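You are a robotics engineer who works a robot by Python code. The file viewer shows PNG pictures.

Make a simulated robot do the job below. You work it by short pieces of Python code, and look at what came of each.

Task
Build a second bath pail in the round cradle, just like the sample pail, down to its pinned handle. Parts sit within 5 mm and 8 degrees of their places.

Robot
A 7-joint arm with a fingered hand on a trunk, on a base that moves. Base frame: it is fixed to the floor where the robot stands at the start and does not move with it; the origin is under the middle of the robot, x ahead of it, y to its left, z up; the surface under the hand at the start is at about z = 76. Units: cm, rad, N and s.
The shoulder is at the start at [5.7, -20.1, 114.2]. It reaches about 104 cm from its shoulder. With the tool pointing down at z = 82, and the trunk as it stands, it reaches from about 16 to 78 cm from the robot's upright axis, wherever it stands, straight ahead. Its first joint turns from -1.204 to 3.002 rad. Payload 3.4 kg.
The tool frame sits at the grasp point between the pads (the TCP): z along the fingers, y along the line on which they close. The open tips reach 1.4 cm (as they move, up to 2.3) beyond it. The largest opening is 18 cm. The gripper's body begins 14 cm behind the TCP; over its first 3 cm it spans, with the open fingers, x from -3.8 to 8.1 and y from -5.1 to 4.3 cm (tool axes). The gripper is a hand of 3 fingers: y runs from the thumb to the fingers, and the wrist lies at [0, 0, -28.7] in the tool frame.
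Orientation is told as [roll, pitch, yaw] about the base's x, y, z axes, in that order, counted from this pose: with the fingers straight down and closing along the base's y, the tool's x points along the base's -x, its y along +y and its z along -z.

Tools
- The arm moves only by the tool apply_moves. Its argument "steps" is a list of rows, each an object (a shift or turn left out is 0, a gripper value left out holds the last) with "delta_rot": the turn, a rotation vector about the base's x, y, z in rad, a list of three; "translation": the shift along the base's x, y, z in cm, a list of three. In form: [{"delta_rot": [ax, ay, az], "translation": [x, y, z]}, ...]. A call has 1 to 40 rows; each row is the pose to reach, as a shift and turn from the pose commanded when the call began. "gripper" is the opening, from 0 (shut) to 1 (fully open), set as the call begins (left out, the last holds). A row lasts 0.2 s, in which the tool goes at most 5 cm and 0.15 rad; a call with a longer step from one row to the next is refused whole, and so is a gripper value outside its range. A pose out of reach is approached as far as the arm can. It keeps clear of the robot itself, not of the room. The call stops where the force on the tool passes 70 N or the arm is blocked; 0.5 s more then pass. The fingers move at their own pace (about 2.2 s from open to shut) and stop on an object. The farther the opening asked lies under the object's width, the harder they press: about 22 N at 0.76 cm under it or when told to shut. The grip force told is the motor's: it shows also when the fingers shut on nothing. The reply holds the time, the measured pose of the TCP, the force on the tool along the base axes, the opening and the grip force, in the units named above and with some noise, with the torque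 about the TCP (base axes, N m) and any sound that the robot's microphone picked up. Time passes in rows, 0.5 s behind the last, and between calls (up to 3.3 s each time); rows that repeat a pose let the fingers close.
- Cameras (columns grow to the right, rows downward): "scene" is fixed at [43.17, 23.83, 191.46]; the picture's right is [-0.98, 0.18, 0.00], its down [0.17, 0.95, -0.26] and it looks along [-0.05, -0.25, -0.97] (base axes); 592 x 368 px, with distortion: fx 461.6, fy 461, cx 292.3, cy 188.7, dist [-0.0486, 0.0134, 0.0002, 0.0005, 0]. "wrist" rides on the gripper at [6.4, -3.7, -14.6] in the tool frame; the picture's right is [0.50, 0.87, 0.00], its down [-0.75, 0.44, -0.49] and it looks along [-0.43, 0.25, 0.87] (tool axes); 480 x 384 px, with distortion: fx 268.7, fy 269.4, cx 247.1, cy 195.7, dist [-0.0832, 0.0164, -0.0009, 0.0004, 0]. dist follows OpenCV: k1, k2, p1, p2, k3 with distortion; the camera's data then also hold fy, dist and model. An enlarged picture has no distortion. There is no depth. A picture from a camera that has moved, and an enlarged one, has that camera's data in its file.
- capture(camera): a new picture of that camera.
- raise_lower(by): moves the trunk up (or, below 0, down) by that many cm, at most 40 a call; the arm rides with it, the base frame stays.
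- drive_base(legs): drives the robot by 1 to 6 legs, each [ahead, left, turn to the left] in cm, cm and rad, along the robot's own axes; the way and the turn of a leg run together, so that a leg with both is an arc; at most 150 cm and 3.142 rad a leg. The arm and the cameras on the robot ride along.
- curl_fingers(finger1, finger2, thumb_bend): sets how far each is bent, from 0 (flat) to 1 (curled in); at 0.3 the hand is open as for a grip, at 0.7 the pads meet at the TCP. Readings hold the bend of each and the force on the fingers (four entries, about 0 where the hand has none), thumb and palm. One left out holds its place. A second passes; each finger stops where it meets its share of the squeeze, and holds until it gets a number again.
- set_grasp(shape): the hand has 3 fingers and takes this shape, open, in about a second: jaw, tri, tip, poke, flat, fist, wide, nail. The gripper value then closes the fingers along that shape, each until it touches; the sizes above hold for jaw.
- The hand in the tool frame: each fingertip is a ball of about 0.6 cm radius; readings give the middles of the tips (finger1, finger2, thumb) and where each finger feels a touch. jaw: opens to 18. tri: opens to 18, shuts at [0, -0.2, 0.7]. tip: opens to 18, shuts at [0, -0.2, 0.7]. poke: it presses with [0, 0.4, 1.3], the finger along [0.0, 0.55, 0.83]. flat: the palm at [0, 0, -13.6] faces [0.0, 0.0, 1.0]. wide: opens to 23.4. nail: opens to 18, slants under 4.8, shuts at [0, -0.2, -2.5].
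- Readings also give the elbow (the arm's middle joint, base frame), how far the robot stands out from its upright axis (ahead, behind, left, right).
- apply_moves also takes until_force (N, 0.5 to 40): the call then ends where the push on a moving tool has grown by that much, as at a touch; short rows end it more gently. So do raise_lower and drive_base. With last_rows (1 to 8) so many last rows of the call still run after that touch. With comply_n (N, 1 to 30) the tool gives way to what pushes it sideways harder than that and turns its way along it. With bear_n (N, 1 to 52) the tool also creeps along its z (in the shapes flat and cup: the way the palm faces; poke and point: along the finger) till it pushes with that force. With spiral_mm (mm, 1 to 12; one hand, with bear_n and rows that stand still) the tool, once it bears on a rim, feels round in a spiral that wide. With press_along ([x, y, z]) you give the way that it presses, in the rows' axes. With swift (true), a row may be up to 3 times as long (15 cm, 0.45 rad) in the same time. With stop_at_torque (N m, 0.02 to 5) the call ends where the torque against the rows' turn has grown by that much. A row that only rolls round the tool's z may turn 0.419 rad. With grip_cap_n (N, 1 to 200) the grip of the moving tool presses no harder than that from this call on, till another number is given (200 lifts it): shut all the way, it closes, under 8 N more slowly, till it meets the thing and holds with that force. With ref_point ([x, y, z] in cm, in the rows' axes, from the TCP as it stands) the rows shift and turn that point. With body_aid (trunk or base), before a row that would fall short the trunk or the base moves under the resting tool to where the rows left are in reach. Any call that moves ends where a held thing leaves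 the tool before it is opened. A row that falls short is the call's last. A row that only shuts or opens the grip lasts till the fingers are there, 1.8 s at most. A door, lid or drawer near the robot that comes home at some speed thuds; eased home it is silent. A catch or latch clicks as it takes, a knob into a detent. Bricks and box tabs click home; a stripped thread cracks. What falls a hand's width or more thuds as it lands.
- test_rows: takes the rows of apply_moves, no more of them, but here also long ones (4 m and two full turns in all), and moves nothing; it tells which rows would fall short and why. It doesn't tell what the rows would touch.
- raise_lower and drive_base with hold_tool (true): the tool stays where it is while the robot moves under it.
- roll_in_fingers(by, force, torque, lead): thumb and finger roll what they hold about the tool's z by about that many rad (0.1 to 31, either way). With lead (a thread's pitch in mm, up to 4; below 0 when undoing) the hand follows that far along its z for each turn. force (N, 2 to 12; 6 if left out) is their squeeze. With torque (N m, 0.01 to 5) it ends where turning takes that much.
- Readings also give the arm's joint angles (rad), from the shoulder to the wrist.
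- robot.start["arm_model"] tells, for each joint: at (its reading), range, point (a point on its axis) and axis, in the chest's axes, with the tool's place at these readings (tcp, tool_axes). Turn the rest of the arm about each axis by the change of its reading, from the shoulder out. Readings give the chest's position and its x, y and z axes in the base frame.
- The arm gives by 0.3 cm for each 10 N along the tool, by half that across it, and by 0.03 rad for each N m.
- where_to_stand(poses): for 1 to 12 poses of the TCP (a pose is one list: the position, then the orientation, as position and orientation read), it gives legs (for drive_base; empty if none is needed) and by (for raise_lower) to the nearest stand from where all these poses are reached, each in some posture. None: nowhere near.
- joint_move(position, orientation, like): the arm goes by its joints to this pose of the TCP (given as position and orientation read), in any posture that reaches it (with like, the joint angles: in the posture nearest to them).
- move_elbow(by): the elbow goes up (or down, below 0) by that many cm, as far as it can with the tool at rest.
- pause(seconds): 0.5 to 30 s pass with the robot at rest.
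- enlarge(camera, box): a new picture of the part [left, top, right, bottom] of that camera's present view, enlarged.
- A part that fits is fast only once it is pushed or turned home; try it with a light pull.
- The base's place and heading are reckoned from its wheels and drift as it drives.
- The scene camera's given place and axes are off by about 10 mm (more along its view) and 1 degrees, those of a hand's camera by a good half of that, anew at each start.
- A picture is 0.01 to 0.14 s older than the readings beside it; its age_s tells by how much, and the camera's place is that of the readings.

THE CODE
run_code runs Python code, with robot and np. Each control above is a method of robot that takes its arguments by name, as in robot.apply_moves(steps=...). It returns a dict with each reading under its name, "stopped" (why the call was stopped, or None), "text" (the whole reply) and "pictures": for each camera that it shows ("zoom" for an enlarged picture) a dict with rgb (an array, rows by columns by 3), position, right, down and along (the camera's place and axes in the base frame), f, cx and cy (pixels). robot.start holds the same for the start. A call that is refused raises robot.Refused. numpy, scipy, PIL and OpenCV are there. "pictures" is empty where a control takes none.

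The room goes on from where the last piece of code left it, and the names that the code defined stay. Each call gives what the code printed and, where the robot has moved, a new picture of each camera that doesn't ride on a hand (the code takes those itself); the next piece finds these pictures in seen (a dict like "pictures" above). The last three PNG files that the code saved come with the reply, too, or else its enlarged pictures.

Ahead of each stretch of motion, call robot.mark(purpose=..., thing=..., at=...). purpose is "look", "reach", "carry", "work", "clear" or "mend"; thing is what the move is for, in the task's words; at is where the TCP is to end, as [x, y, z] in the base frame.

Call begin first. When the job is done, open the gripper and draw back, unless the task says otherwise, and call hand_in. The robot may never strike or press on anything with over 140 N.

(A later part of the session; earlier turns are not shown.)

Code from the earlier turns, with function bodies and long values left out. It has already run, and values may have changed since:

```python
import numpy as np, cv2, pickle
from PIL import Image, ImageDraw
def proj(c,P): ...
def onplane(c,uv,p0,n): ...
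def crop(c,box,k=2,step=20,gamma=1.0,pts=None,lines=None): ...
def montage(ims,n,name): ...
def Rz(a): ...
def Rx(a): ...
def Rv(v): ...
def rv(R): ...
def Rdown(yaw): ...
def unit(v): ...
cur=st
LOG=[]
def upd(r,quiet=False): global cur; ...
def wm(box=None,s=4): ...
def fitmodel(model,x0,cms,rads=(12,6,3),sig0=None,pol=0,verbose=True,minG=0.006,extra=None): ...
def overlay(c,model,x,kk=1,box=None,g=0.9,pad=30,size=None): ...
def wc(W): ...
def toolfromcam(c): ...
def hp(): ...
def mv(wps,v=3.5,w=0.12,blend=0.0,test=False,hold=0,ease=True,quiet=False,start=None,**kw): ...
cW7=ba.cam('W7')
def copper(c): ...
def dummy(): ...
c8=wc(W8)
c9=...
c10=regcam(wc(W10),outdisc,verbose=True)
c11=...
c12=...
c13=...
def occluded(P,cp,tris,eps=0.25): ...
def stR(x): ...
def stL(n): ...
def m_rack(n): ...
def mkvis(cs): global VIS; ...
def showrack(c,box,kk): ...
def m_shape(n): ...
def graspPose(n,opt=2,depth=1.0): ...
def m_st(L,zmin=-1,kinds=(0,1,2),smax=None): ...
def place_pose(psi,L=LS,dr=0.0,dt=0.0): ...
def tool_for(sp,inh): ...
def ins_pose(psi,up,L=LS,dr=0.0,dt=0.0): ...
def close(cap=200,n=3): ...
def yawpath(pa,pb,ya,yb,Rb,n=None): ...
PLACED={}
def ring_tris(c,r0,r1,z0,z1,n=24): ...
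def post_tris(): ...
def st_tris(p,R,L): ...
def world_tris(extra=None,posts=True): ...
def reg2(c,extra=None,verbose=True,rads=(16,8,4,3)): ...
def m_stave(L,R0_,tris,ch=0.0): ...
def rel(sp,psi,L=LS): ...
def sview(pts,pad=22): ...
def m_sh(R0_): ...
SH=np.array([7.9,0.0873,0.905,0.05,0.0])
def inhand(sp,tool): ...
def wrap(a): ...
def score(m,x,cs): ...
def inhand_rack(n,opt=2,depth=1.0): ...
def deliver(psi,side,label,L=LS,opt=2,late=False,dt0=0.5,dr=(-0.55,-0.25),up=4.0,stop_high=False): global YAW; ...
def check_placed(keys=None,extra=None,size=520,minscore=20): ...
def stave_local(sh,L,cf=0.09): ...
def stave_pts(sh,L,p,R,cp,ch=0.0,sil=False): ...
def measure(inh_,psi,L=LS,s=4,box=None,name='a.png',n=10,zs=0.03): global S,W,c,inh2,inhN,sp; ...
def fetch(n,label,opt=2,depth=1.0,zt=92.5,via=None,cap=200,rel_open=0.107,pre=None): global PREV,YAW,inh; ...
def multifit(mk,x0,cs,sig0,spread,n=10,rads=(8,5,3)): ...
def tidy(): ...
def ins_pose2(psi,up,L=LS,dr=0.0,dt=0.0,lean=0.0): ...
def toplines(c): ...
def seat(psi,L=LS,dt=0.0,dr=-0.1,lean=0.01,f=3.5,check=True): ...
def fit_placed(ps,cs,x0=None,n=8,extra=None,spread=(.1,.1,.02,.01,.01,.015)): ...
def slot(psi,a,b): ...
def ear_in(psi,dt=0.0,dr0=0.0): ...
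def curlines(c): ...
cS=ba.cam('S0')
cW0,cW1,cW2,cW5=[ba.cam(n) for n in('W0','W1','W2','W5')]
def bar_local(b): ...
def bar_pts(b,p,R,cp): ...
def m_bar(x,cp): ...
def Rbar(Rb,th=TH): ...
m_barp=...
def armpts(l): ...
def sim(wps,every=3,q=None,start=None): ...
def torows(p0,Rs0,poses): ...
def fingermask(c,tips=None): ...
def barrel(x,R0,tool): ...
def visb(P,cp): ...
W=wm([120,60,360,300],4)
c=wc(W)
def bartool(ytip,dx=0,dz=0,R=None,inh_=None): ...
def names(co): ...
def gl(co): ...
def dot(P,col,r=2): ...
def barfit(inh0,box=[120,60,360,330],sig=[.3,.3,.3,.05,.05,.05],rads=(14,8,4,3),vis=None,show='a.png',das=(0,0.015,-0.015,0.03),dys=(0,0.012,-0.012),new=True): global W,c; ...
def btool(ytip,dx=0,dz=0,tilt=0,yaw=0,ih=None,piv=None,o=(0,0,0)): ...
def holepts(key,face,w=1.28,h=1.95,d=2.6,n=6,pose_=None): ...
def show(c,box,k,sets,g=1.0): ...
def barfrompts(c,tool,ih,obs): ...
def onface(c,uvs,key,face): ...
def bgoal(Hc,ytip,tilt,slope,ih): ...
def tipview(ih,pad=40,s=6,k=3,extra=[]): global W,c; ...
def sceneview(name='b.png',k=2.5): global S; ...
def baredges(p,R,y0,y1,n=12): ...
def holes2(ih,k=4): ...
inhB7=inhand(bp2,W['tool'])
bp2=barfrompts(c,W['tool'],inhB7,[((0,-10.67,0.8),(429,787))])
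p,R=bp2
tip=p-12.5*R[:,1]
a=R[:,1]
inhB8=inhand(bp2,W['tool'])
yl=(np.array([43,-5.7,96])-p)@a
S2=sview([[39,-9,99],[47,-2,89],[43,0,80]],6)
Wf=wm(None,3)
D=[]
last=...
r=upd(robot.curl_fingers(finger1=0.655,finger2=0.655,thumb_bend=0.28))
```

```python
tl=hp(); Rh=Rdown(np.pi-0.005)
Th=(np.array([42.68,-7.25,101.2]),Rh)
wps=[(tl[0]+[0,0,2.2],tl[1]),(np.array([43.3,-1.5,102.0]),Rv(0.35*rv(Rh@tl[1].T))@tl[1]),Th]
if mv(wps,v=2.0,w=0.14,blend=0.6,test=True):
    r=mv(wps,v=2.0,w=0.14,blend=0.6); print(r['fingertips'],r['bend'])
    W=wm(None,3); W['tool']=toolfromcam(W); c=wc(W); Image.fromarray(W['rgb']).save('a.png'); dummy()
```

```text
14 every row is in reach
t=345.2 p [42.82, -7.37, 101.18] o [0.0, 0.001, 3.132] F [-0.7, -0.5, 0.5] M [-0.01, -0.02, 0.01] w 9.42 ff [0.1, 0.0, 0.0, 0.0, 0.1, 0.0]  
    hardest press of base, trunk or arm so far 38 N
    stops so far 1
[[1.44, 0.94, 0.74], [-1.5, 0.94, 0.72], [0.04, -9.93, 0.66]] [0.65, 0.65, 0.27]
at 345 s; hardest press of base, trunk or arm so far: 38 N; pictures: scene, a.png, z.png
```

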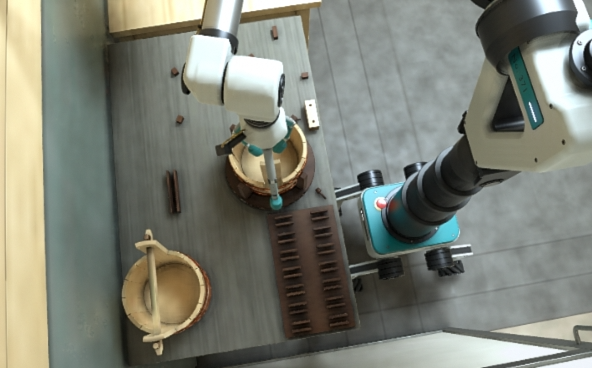

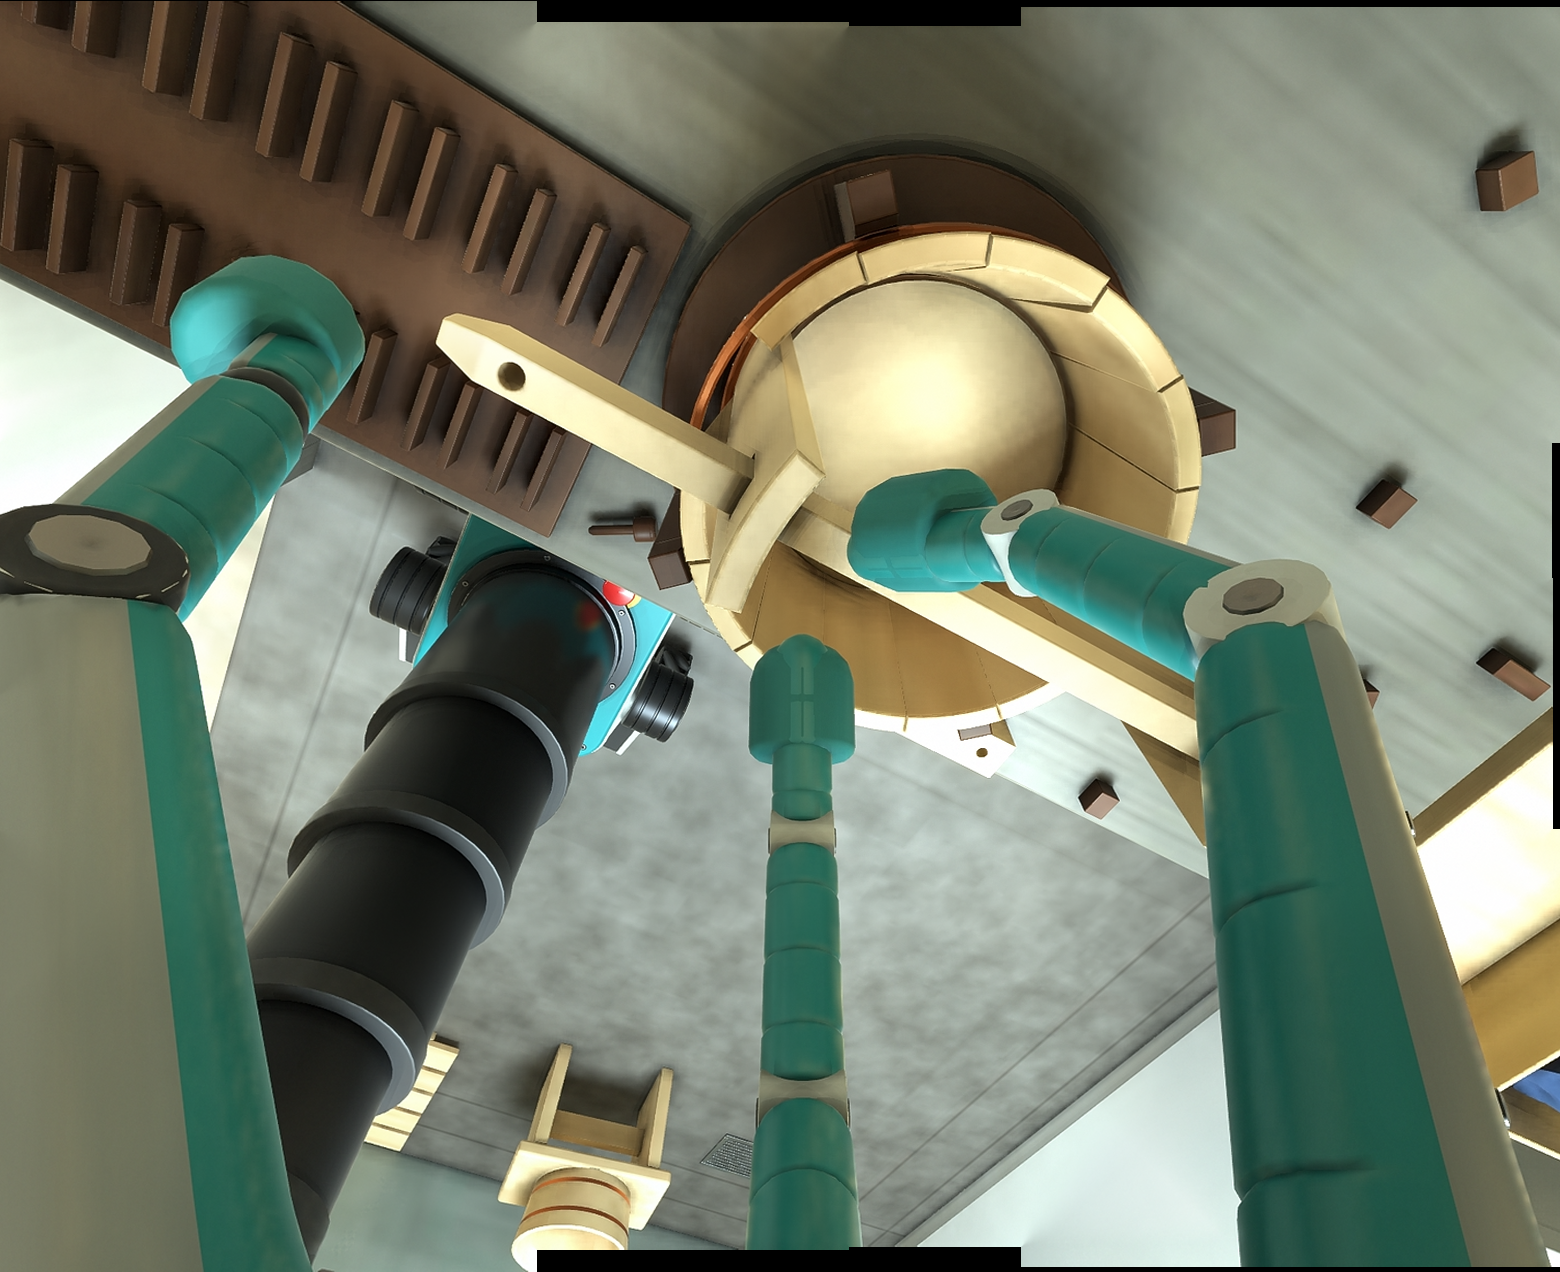

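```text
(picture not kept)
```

```python
Wh=W; ch=c
def fingocc(P,cp,tool=None,tips=None,rad=1.25):
    """True where a finger hides P"""
    tp,tR=W['tool'] if tool is None else tool; tips=np.array(cur['fingertips'] if tips is None else tips); hid=np.zeros(len(P),bool)
    d=P-cp; Ln=np.linalg.norm(d,axis=1); d=d/Ln[:,None]
    for t,o in zip(tips,[(0.866,0.5),(-0.866,0.5),(0,-1)]):
        rho=np.hypot(t[0],t[1]); o=np.r_[o,0]; kn=o*(4.6+0.35*rho)+[0,0,-6.0]; bs=o*3.0+[0,0,-14]
        for A,B,r_ in ((t-[0,0,0.5],kn,rad),(kn,bs,rad*0.9)):
            for s_ in np.linspace(0,1,14):
                Q=tp+tR@(A+(B-A)*s_)-cp; al=d@Q; hid|=(np.linalg.norm(Q-al[:,None]*d,axis=1)<r_*(1 if s_<0.3 else 0.8))&(al<Ln)
    return hid
R2=Rz(-0.003); m=m_barp(R2,lambda P,cp:~fingocc(P,cp)&((P[:,1]>-4.6)|(P[:,1]<-11)))
x=fitmodel(m,np.r_[42.66,-10.6,95.93,0,0,0],[c],(16,8,4,3),sig0=[.3,.3,.1,.005,.03,.015]); print(x); Rbar_=Rv(x[3:])@R2; pbar=x[:3]
print('tail',pbar+12.5*Rbar_[:,1],'at ear',pbar+4*Rbar_[:,1])
p_,R_,L=PLACED[90.0]; Pl=np.array(stave_local(SH,L)[0])
Re=Rx(0.153)@R_; piv=p_-18.5*R_[:,2]; pe=piv+18.5*Re[:,2]
me=m_stave(L,Re,np.zeros((0,3,3)))
def me2(x,cp):
    P,T,V=me(x,cp)[:3]; return P,T,V&(P[:,2]>91)&~fingocc(P,cp)
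xe=fitmodel(me2,np.r_[pe,0,0,0],[c],(20,12,6,3),sig0=[.3,.4,.1,.02,.01,.03]); print(xe,pe)
montage([overlay(c,m,x,size=900),overlay(c,me2,xe,size=600)],2,'a.png'); dummy()
tp,tR=W['tool']; print(tp,[(tp+tR@t).round(2) for t in np.array(cur['fingertips'])])
```

```text
n 31 med 0.17;
[ 42.566 -10.677  95.899  -0.     -0.008   0.01 ]
tail [42.476  1.823 95.896] at ear [42.537 -6.677 95.898]
  n 51 med 0.5;
[42.553 -6.    98.762 -0.023 -0.001 -0.01 ] [42.862 -6.123 98.7  ]
[ 42.576  -7.207 101.145] [array([ 44.01,  -8.16, 100.4 ]), array([ 41.07,  -8.13, 100.43]), array([ 42.71,   2.72, 100.51])]
at 345 s; hardest press of base, trunk or arm so far: 38 N; pictures: a.png, z.png
```

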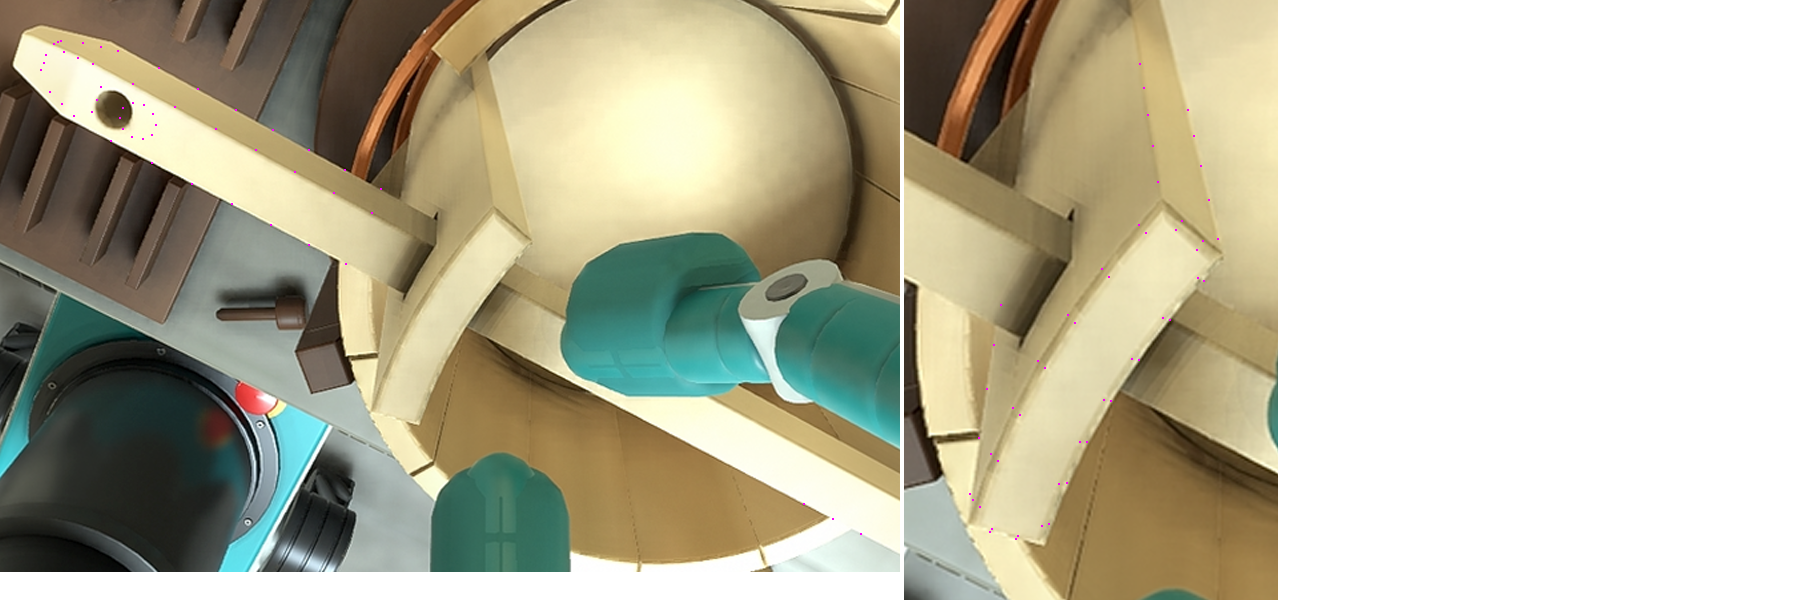

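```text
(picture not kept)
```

```python
x=fitmodel(m,np.r_[42.56,-10.2,95.9,0,0,0.01],[c],(8,4,3),sig0=[.3,.3,.1,.005,.03,.015]); print(x); Rbar_=Rv(x[3:])@R2; pbar=x[:3]
print('tail',pbar+12.5*Rbar_[:,1],'at ear',pbar+4*Rbar_[:,1])
overlay(c,m,x,size=900,box=[400,280,860,620]).save('a.png'); dummy()
cr=reg2(dict(c)); print(cr['dpos'] if cr else None)
```

```text
n 53 med 0.32;
[ 42.548 -10.215  95.865   0.001  -0.021   0.01 ]
tail [42.462  2.285 95.879] at ear [42.521 -6.215 95.869]
reg n 84 med 0.24 shift [ 0.048 -0.072  0.012] [-0.  0.  0.]
[ 0.048 -0.072  0.012]
at 345 s; hardest press of base, trunk or arm so far: 38 N; pictures: a.png, z.png
```

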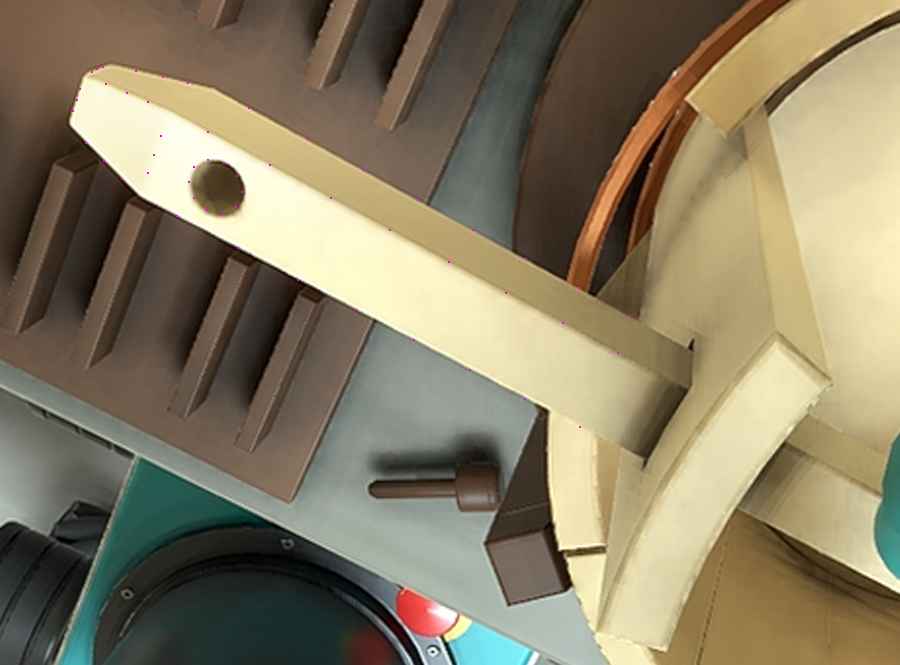

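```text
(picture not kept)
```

```python
tp,tR=W['tool']; Rn=Rz(0.016)@tR
Pn=np.array([42.555,-6.72,96.68])
ps=[(np.array([42.56,-6.9,100.5]),Rv(0.5*rv(Rn@tR.T))@tR),(Pn+[0,0,2.9],Rn),(Pn+[0,0,2.0],Rn),(Pn+[0,0,1.1],Rn),(Pn+[0,0.1,0.4],Rn),(Pn+[0,0.35,0],Rn)]
r=upd(robot.apply_moves(steps=torows(tp,tR,ps),until_force=4))
W=wm([60,40,360,260],4); W['tool']=toolfromcam(W); c=wc(W); tp,tR=W['tool']
x=fitmodel(m,x,[c],(12,8,4,3),sig0=[.3,.3,.1,.005,.03,.015]); Rbar_=Rv(x[3:])@R2; pbar=x[:3]
print('tail',pbar+12.5*Rbar_[:,1],'at ear',pbar+4*Rbar_[:,1]); print(tp,[(tp+tR@t).round(2) for t in np.array(cur['fingertips'])])
overlay(c,m,x,box=[0,0,c['rgb'].shape[1],c['rgb'].shape[0]]).save('a.png'); dummy()
```

```text
t=348.0 p [42.86, -6.43, 96.64] o [-0.001, -0.004, -3.137] F [0.2, -0.1, 0.0] M [-0.02, 0.01, 0.04] w 9.42 ff [0.0, 0.0, 0.1, 0.0, 0.1, 0.0]  
    hardest press of base, trunk or arm so far 38 N
    stops so far 1
  n 58 med 0.25;
tail [42.416  2.209 95.8  ] at ear [42.458 -6.29  95.771]
[42.62  -6.435 96.715] [array([44.06, -7.37, 95.97]), array([41.12, -7.38, 96.  ]), array([42.62,  3.5 , 96.08])]
at 348 s; hardest press of base, trunk or arm so far: 38 N; pictures: scene, a.png, z.png
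```

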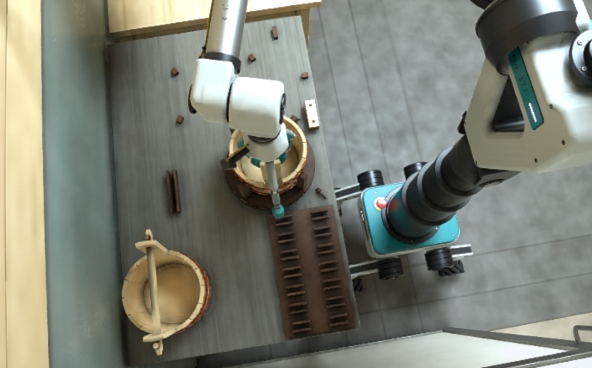

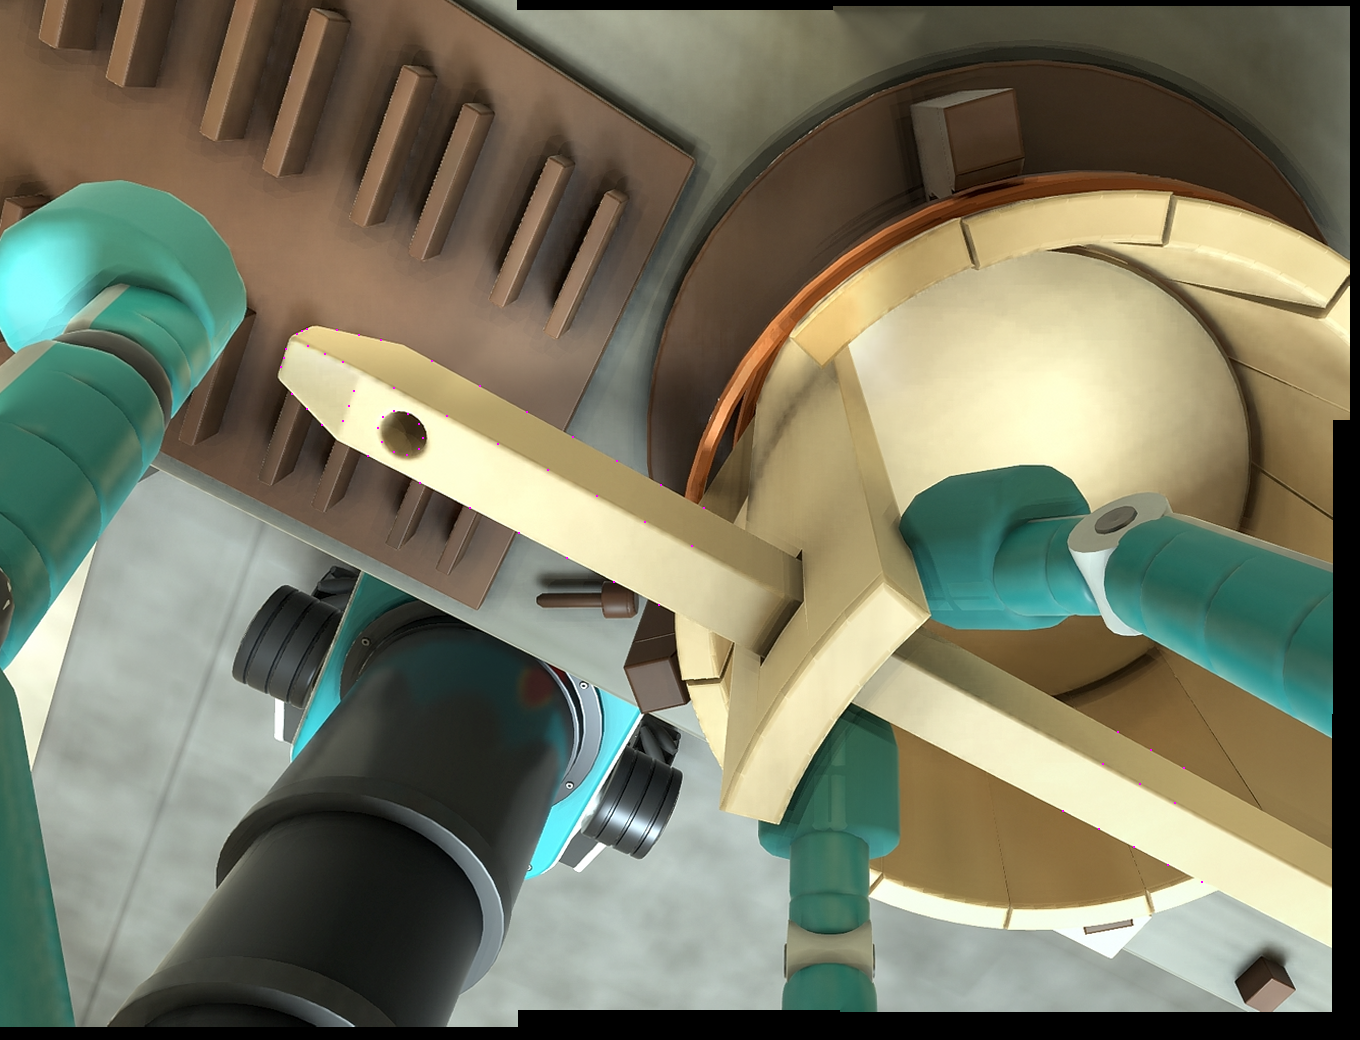

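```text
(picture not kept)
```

```python
robot.mark(purpose='work',thing='handle bar, pushed home while the left ear is held',at=[42.8,-3.8,96.6])
r=upd(robot.curl_fingers(thumb_bend=0.425)); print(r['fingertips'],r['bend'])
def look(ybar,dy_ear=0):
    global W,c,x,xe,pbar,Rbar_
    W=wm([60,40,360,260],4); W['tool']=toolfromcam(W); c=wc(W); tp,tR=W['tool']
    best=[]
    for d_ in (0,-0.3,0.3):
        x0=x.copy(); x0[1]=ybar+d_; mm=m_barp(R2,lambda P,cp:~fingocc(P,cp,rad=1.1)&((P[:,1]>xe[1]+dy_ear+1.4)|(P[:,1]<-11)))
        xx=fitmodel(mm,x0,[c],(12,8,4,3),sig0=[.3,.3,.1,.005,.03,.015],verbose=False); best.append((score(mm,xx,[c]),xx))
    x=max(best,key=lambda b:b[0])[1]; Rbar_=Rv(x[3:])@R2; pbar=x[:3]; print([round(b[0]) for b in best])
    x0=xe.copy(); x0[1]+=dy_ear; x0[3]-=dy_ear/18.5
    xe=fitmodel(me2,x0,[c],(20,12,6,3),sig0=[.3,.4,.1,.02,.01,.03])
    print('bar cen',pbar,'tail',pbar+12.5*Rbar_[:,1],'ear top',xe[:3],'lean',(Rv(xe[3:])@Re)[:,2]); print(tp,[(tp+tR@t).round(2) for t in np.array(cur['fingertips'])])
    mb=lambda y,cp:[np.concatenate([a_,b_]) for a_,b_ in zip(mm(x,cp)[:3],me2(xe,cp)[:3])]
    overlay(c,mb,x,box=[0,0,c['rgb'].shape[1],c['rgb'].shape[0]]).save('a.png'); dummy()
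look(-12.65,-0.2)
```

```text
t=349.4 p [42.85, -6.43, 96.65] o [-0.001, -0.004, -3.137] F [0.18, -0.02, -0.07] M [0.02, -0.02, -0.01] w 6.55 ff [0.1, 0.0, 0.0, 0.0, 0.1, 0.0]  
    hardest press of base, trunk or arm so far 38 N
    stops so far 1
[[1.44, 0.94, 0.74], [-1.5, 0.94, 0.72], [-0.03, -7.07, 0.63]] [0.65, 0.65, 0.42]
[36, 25, 35]
  n 46 med 0.57;
bar cen [ 42.453 -12.538  95.705] tail [42.452 -0.039 95.757] ear top [42.684 -6.177 98.905] lean [ 0.004 -0.044  0.999]
[42.611 -6.436 96.725] [array([44.05, -7.37, 95.98]), array([41.11, -7.38, 96.01]), array([42.55,  0.63, 96.11])]
at 350 s; hardest press of base, trunk or arm so far: 38 N; pictures: scene, a.png, z.png
```

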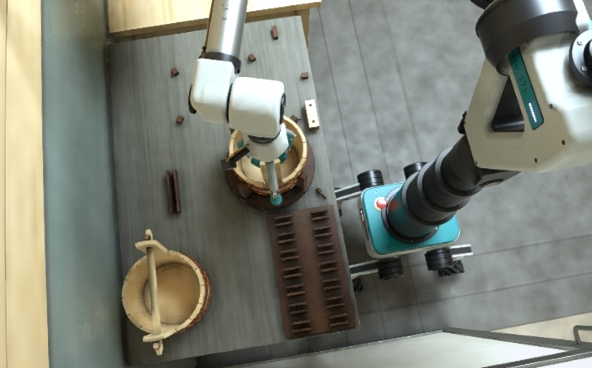

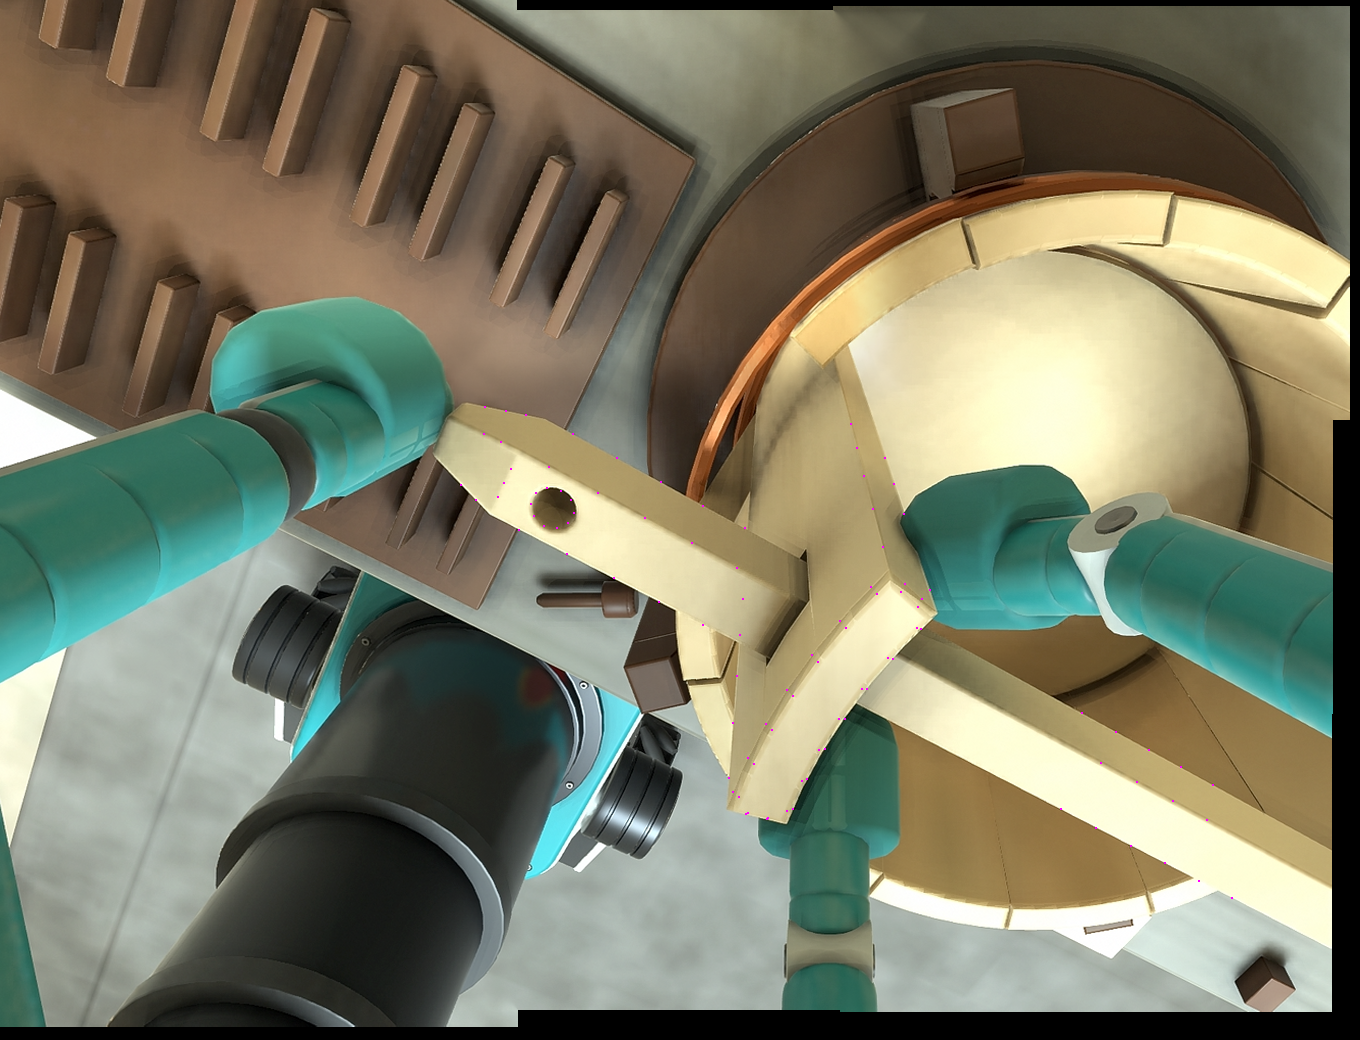

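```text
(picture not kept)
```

```python
robot.mark(purpose='mend',thing='left ear stave, tipped inward by the handle bar',at=[42.75,-3.85,96.55])
tp,tR=W['tool']; dv=np.array([0.12,2.55,-0.2])
ps=[(tp+dv*k,tR) for k in (0.1,0.28,0.48,0.68,0.85,0.95,1)]
r=upd(robot.apply_moves(steps=torows(tp,tR,ps),until_force=4))
look(-10.2,2.8); sceneview()
```

```text
t=351.4 p [42.94, -3.84, 96.49] o [0.0, -0.004, -3.137] F [-0.1, -0.5, 0.6] M [-0.02, 0.01, -0.03] w 6.5 ff [0.1, 0.1, 0.1, 0.1, 0.0, 0.0]  
    hardest press of base, trunk or arm so far 38 N
    stops so far 1
[9, 9, 8]
  n 42 med 0.49;
bar cen [ 42.635 -10.175  95.69 ] tail [42.464  2.324 95.747] ear top [42.93  -3.224 98.874] lean [0.007 0.108 0.994]
[42.813 -3.919 96.552] [array([44.25, -4.85, 95.8 ]), array([41.31, -4.87, 95.84]), array([42.77,  3.03, 95.76])]
reg n 154 med 0.53 shift [-0.022  0.006 -0.026] [-0. -0.  0.]
at 351 s; hardest press of base, trunk or arm so far: 38 N; pictures: scene, a.png, b.png, z.png
```

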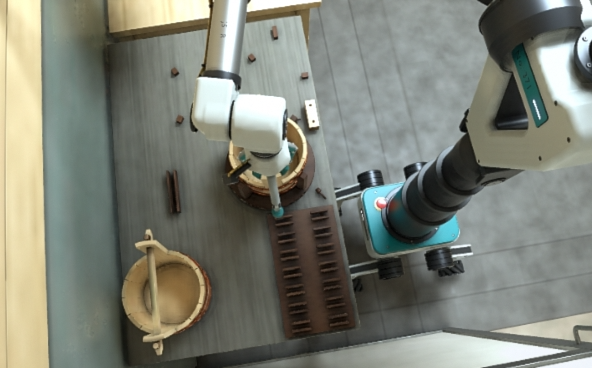

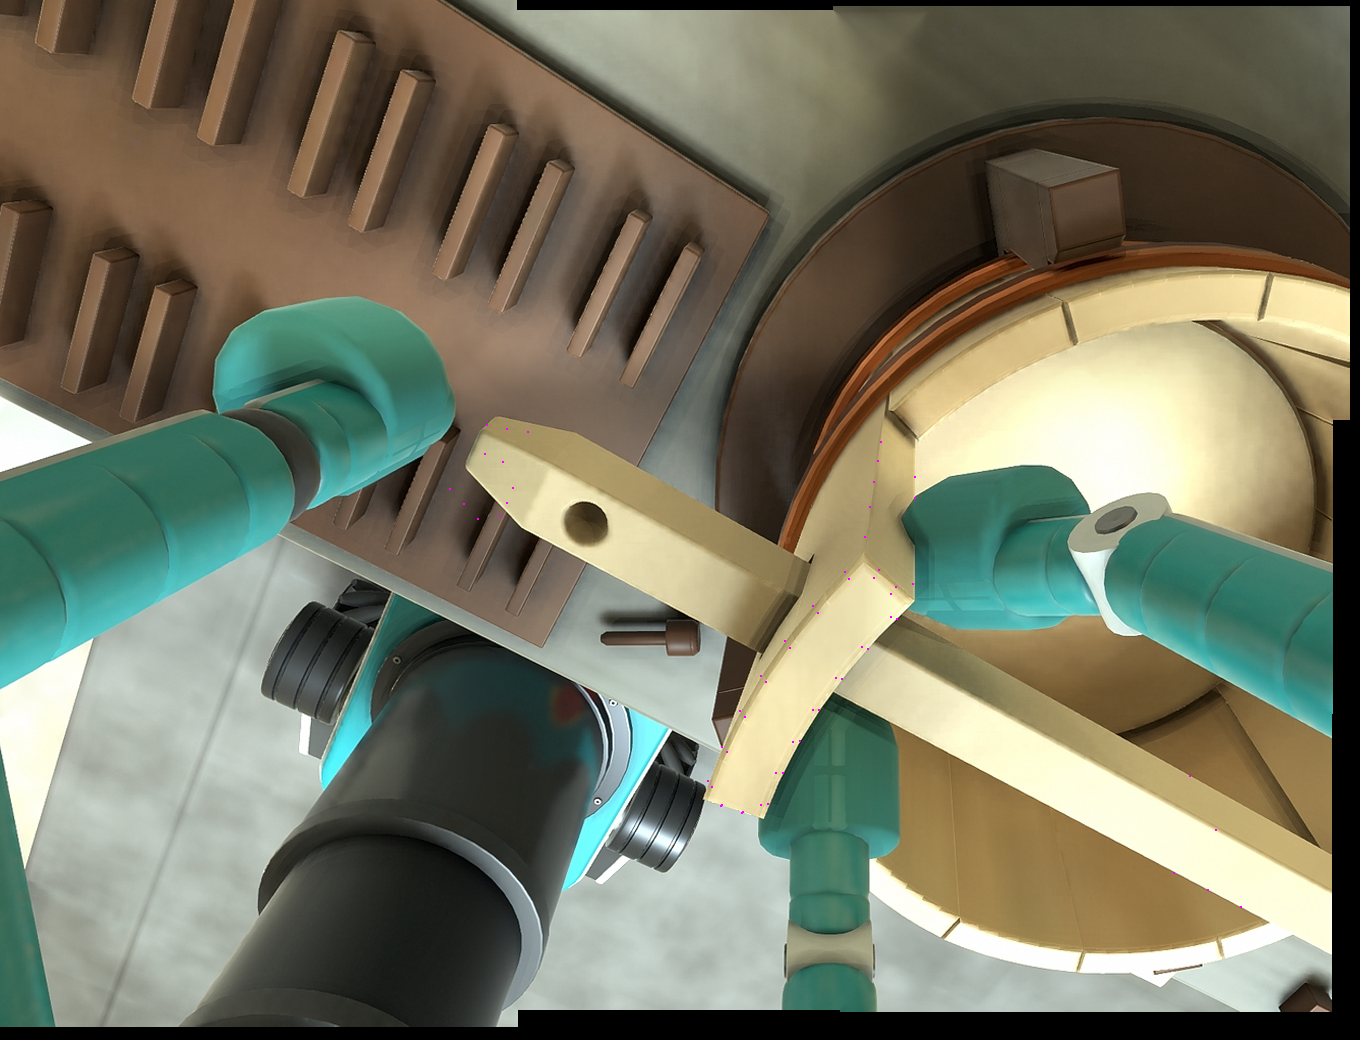

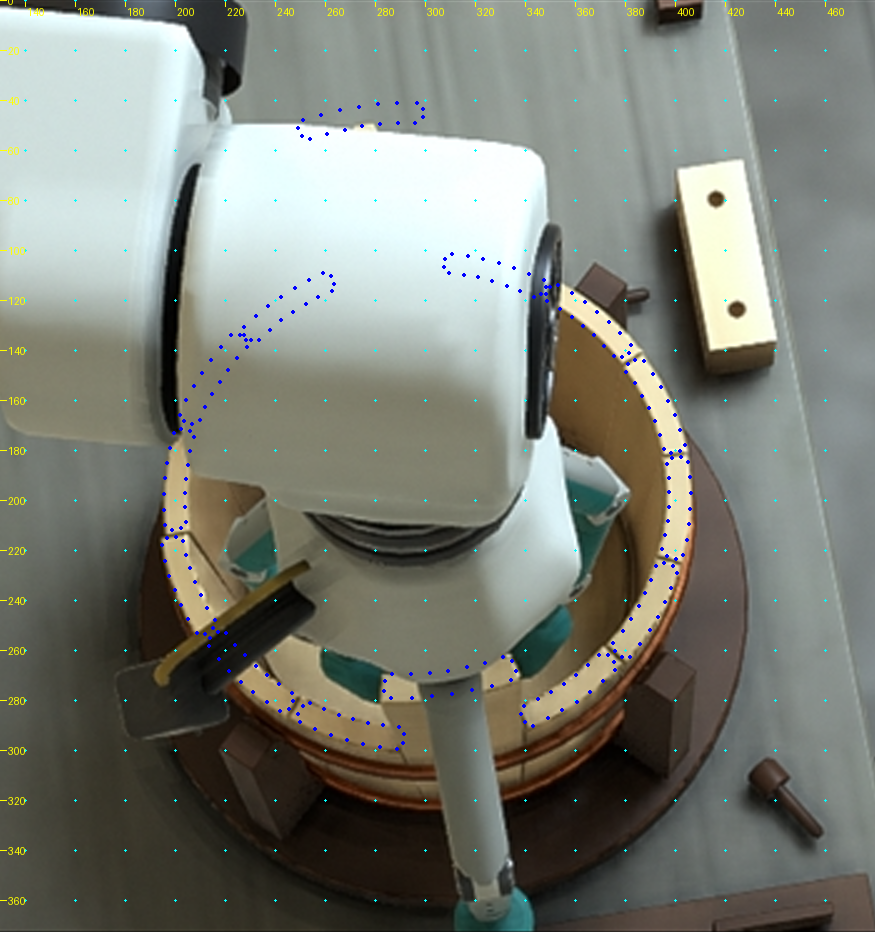

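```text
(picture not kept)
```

```python
robot.mark(purpose='work',thing='handle bar, pushed home while the left ear is held',at=[42.8,-3.9,96.55])
r=upd(robot.curl_fingers(thumb_bend=0.536)); print(r['fingertips'],r['bend'])
x=np.r_[42.7,-12.65,95.75,0,0,0]
look(-12.65,0); sceneview()
```

```text
t=352.3 p [42.92, -3.85, 96.5] o [0.0, -0.004, -3.137] F [-0.31, -0.01, -0.11] M [-0.03, 0.01, -0.02] w 4.05 ff [0.1, 0.0, 0.0, 0.1, 0.0, 0.1]  
    hardest press of base, trunk or arm so far 38 N
    stops so far 1
[[1.44, 0.94, 0.74], [-1.5, 0.94, 0.72], [-0.04, -4.34, 0.84]] [0.65, 0.65, 0.53]
[17, 17, 17]
  n 42 med 0.59;
bar cen [ 42.707 -12.627  95.72 ] tail [42.764 -0.127 95.715] ear top [42.914 -3.226 98.862] lean [0.011 0.111 0.994]
[42.793 -3.925 96.571] [array([44.23, -4.86, 95.82]), array([41.29, -4.87, 95.86]), array([42.72,  0.42, 95.74])]
reg n 156 med 0.55 shift [-0.021  0.009 -0.023] [-0.  0.  0.]
at 352 s; hardest press of base, trunk or arm so far: 38 N; pictures: scene, a.png, b.png, z.png
```

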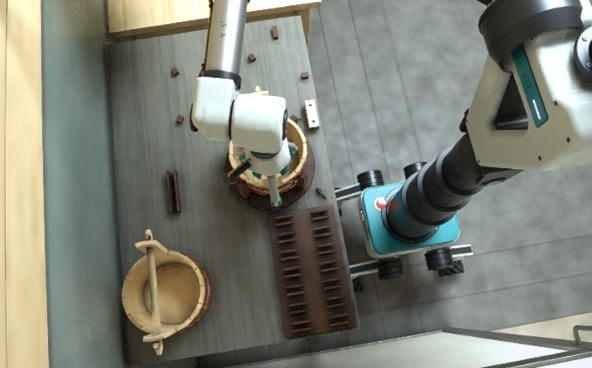

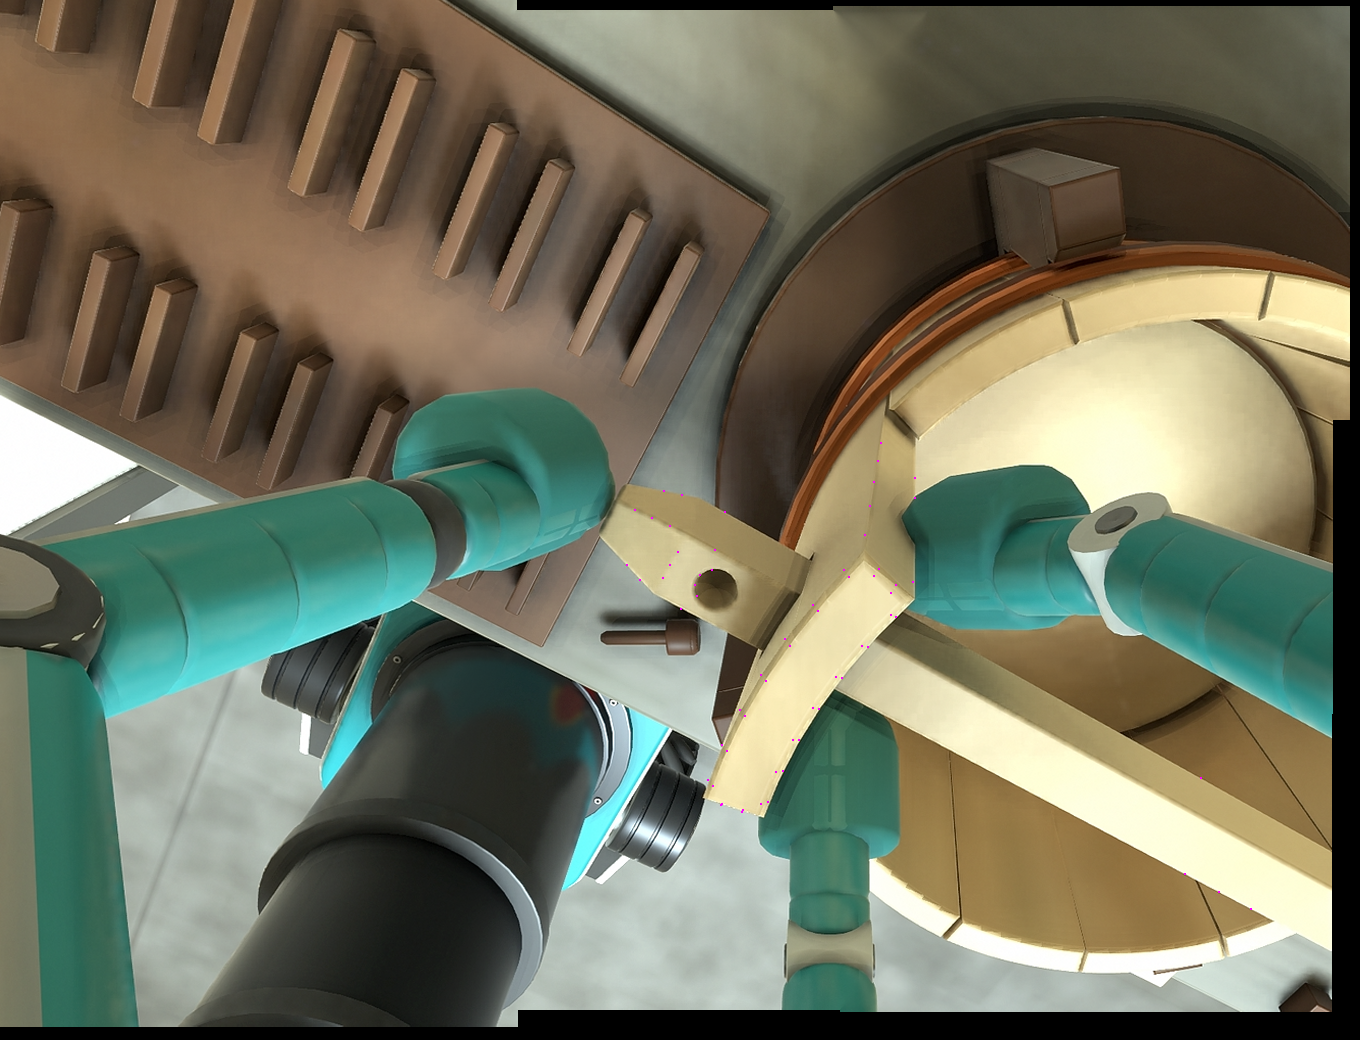

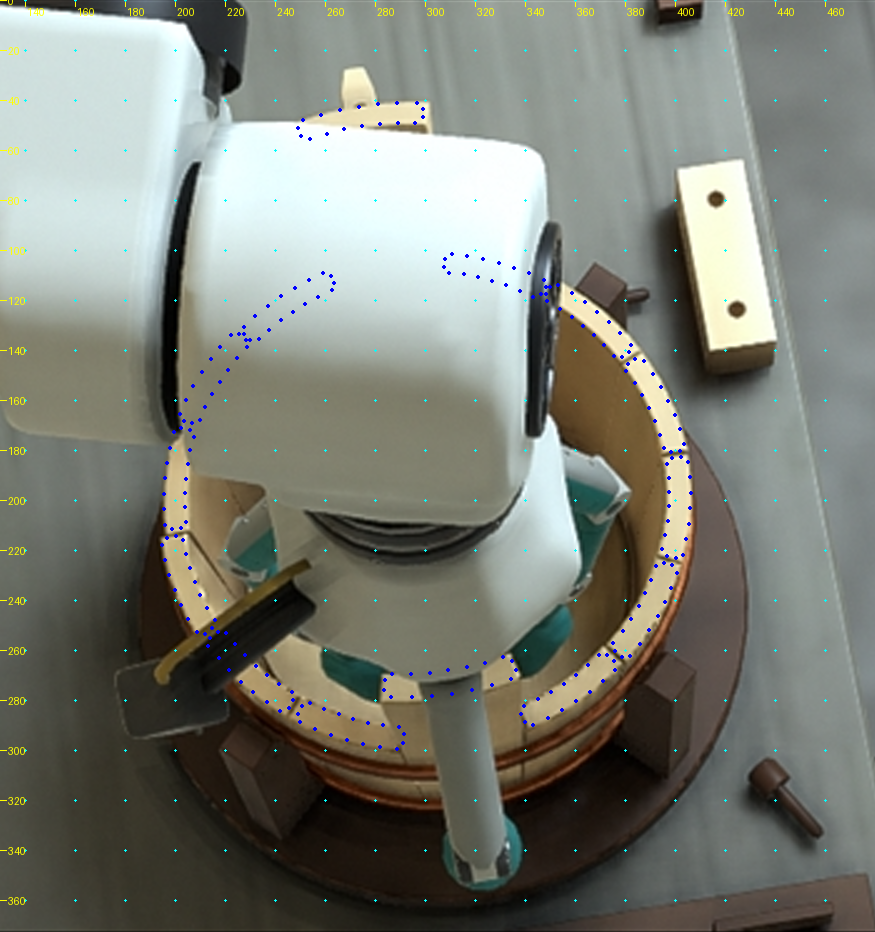

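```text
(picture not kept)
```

```python
Wp=wm([130,130,290,230],6); Wp['tool']=toolfromcam(Wp); cp_=wc(Wp); cpr=reg2(dict(c)); print(cpr['dpos'])
Sp2=reg2(sview([[33,-20,77],[52,-2,77],[28,0,77],[43,0,77]],4)); Sp1=reg2(sview([[28,-29,77],[46,-10,77],[33,-3,77]],4))
VW={'cS':cS,'cW0':cW0,'cW1':cW1,'cW2':cW2,'cW5':cW5,'c9':c9,'c11':c11,'c12':c12,'ch':ch,'cp_':cp_,'Sp2':Sp2,'Sp1':Sp1,'c8':c8,'c10':c10,'c13':c13,'cW7':cW7}
for nm,P in (('a.png',[34.2,-24.4,76.6]),('b.png',[31,-3,76.6])):
    ims=[]
    for k_,v in VW.items():
        if (np.array(P)-v['position'])@v['along']<3: continue
        u=proj(v,np.array([P]))[0]; h,w=v['rgb'].shape[:2]; sc=v['f']/np.linalg.norm(np.array(P)-v['position'])
        if 10<u[0]<w-10 and 10<u[1]<h-10:
            r_=int(4*sc); im=crop(v,[int(u[0])-r_,int(u[1])-r_,int(u[0])+r_,int(u[1])+r_],330/(2*r_),0,0.7); ImageDraw.Draw(im).text((3,3),k_+' %.0f'%sc,fill='red'); ims.append(im)
    montage(ims,4,nm)
dummy()
for L_ in LOG:
    if L_['elbow'][1]<-50: print(L_['clock'],L_['position'],np.round(L_['orientation'],1),'el',L_['elbow'],'ch',L_['chest position'][2],L_['stands out'][3])
```

```text
reg n 84 med 0.62 shift [-0.025  0.073  0.01 ] [-0. -0.  0.]
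[-0.025  0.073  0.01 ]
reg n 132 med 0.51 shift [-0.017  0.007 -0.034] [-0. -0.  0.]
reg n 139 med 0.46 shift [-0.018  0.017 -0.027] [-0. -0.  0.]
15.1 [42.31, -18.17, 90.59] [-1.2  0.   3.1] el [10.54, -58.09, 112.73] ch 116.94 65.6
16.6 [42.86, -18.22, 83.01] [-1.2 -0.1  3.1] el [12.61, -57.37, 109.72] ch 116.49 64.6
18.0 [42.72, -18.29, 82.12] [-1.2 -0.1  3.1] el [13.49, -56.94, 109.0] ch 116.49 64.5
20.3 [42.84, -18.35, 81.25] [-1.2 -0.1  3.1] el [13.22, -57.02, 108.8] ch 116.5 64.3
22.3 [42.79, -19.86, 90.58] [-1.1 -0.   3.1] el [10.41, -58.37, 113.56] ch 116.49 65.6
61.0 [38.73, -36.27, 82.61] [0.  0.  2.1] el [11.29, -58.05, 115.48] ch 117.66 66.1
62.1 [38.66, -36.38, 78.47] [0.  0.  2.1] el [11.61, -57.92, 114.52] ch 117.66 65.9
63.7 [38.65, -36.39, 78.49] [0.  0.  2.1] el [11.41, -57.91, 114.69] ch 117.66 65.9
65.8 [38.72, -36.36, 90.73] [-0.   0.   2.1] el [10.37, -57.18, 124.17] ch 130.06 65.7
82.5 [47.17, -21.62, 101.8] [-0.1  0.  -2.7] el [25.41, -50.81, 126.56] ch 130.38 59.3
84.7 [46.64, -21.25, 92.5] [-0.1  0.  -2.7] el [24.65, -51.14, 123.23] ch 130.16 59.2
87.6 [46.83, -21.0, 88.57] [-0.1  0.  -2.7] el [24.67, -50.69, 121.58] ch 130.16 58.8
88.9 [46.83, -21.01, 88.53] [-0.1  0.  -2.7] el [24.67, -50.69, 121.58] ch 130.16 58.8
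160.3 [38.88, -21.0, 92.64] [-0.1  0.   2.7] el [20.13, -53.45, 123.37] ch 130.6 61.9
163.2 [38.88, -20.86, 88.8] [-0.1  0.   2.7] el [19.85, -53.72, 122.04] ch 130.6 61.6
164.8 [38.89, -20.87, 88.83] [-0.1  0.   2.7] el [19.85, -53.72, 122.04] ch 130.6 61.7
174.1 [35.67, -17.91, 92.88] [-0.1  0.   2.2] el [22.42, -52.39, 123.88] ch 130.85 60.1
177.1 [35.58, -18.13, 89.13] [-0.1  0.   2.2] el [21.67, -52.66, 122.29] ch 130.85 60.2
178.6 [35.56, -18.11, 89.13] [-0.1  0.   2.2] el [21.67, -52.66, 122.29] ch 130.85 60.2
278.3 [42.76, -23.56, 111.19] [-0.1  0.   3.1] el [21.63, -53.39, 131.08] ch 132.61 61.9
283.1 [42.74, -23.07, 101.88] [-0.1  0.   3.1] el [21.37, -53.03, 128.14] ch 132.61 61.8
285.8 [42.8, -22.74, 98.19] [-0.1 -0.   3.1] el [20.92, -52.91, 126.57] ch 132.6 61.5
287.2 [42.83, -22.73, 98.24] [-0.1 -0.   3.1] el [20.92, -52.91, 126.57] ch 132.61 61.6
311.6 [48.54, -26.32, 100.63] [ 0.  -0.1  0.7] el [21.77, -53.28, 131.61] ch 131.69 61.6
312.5 [48.46, -26.17, 100.54] [ 0.  -0.1  0.7] el [21.8, -53.49, 131.34] ch 131.63 61.5
at 352 s; hardest press of base, trunk or arm so far: 38 N; pictures: a.png, b.png, z.png
```

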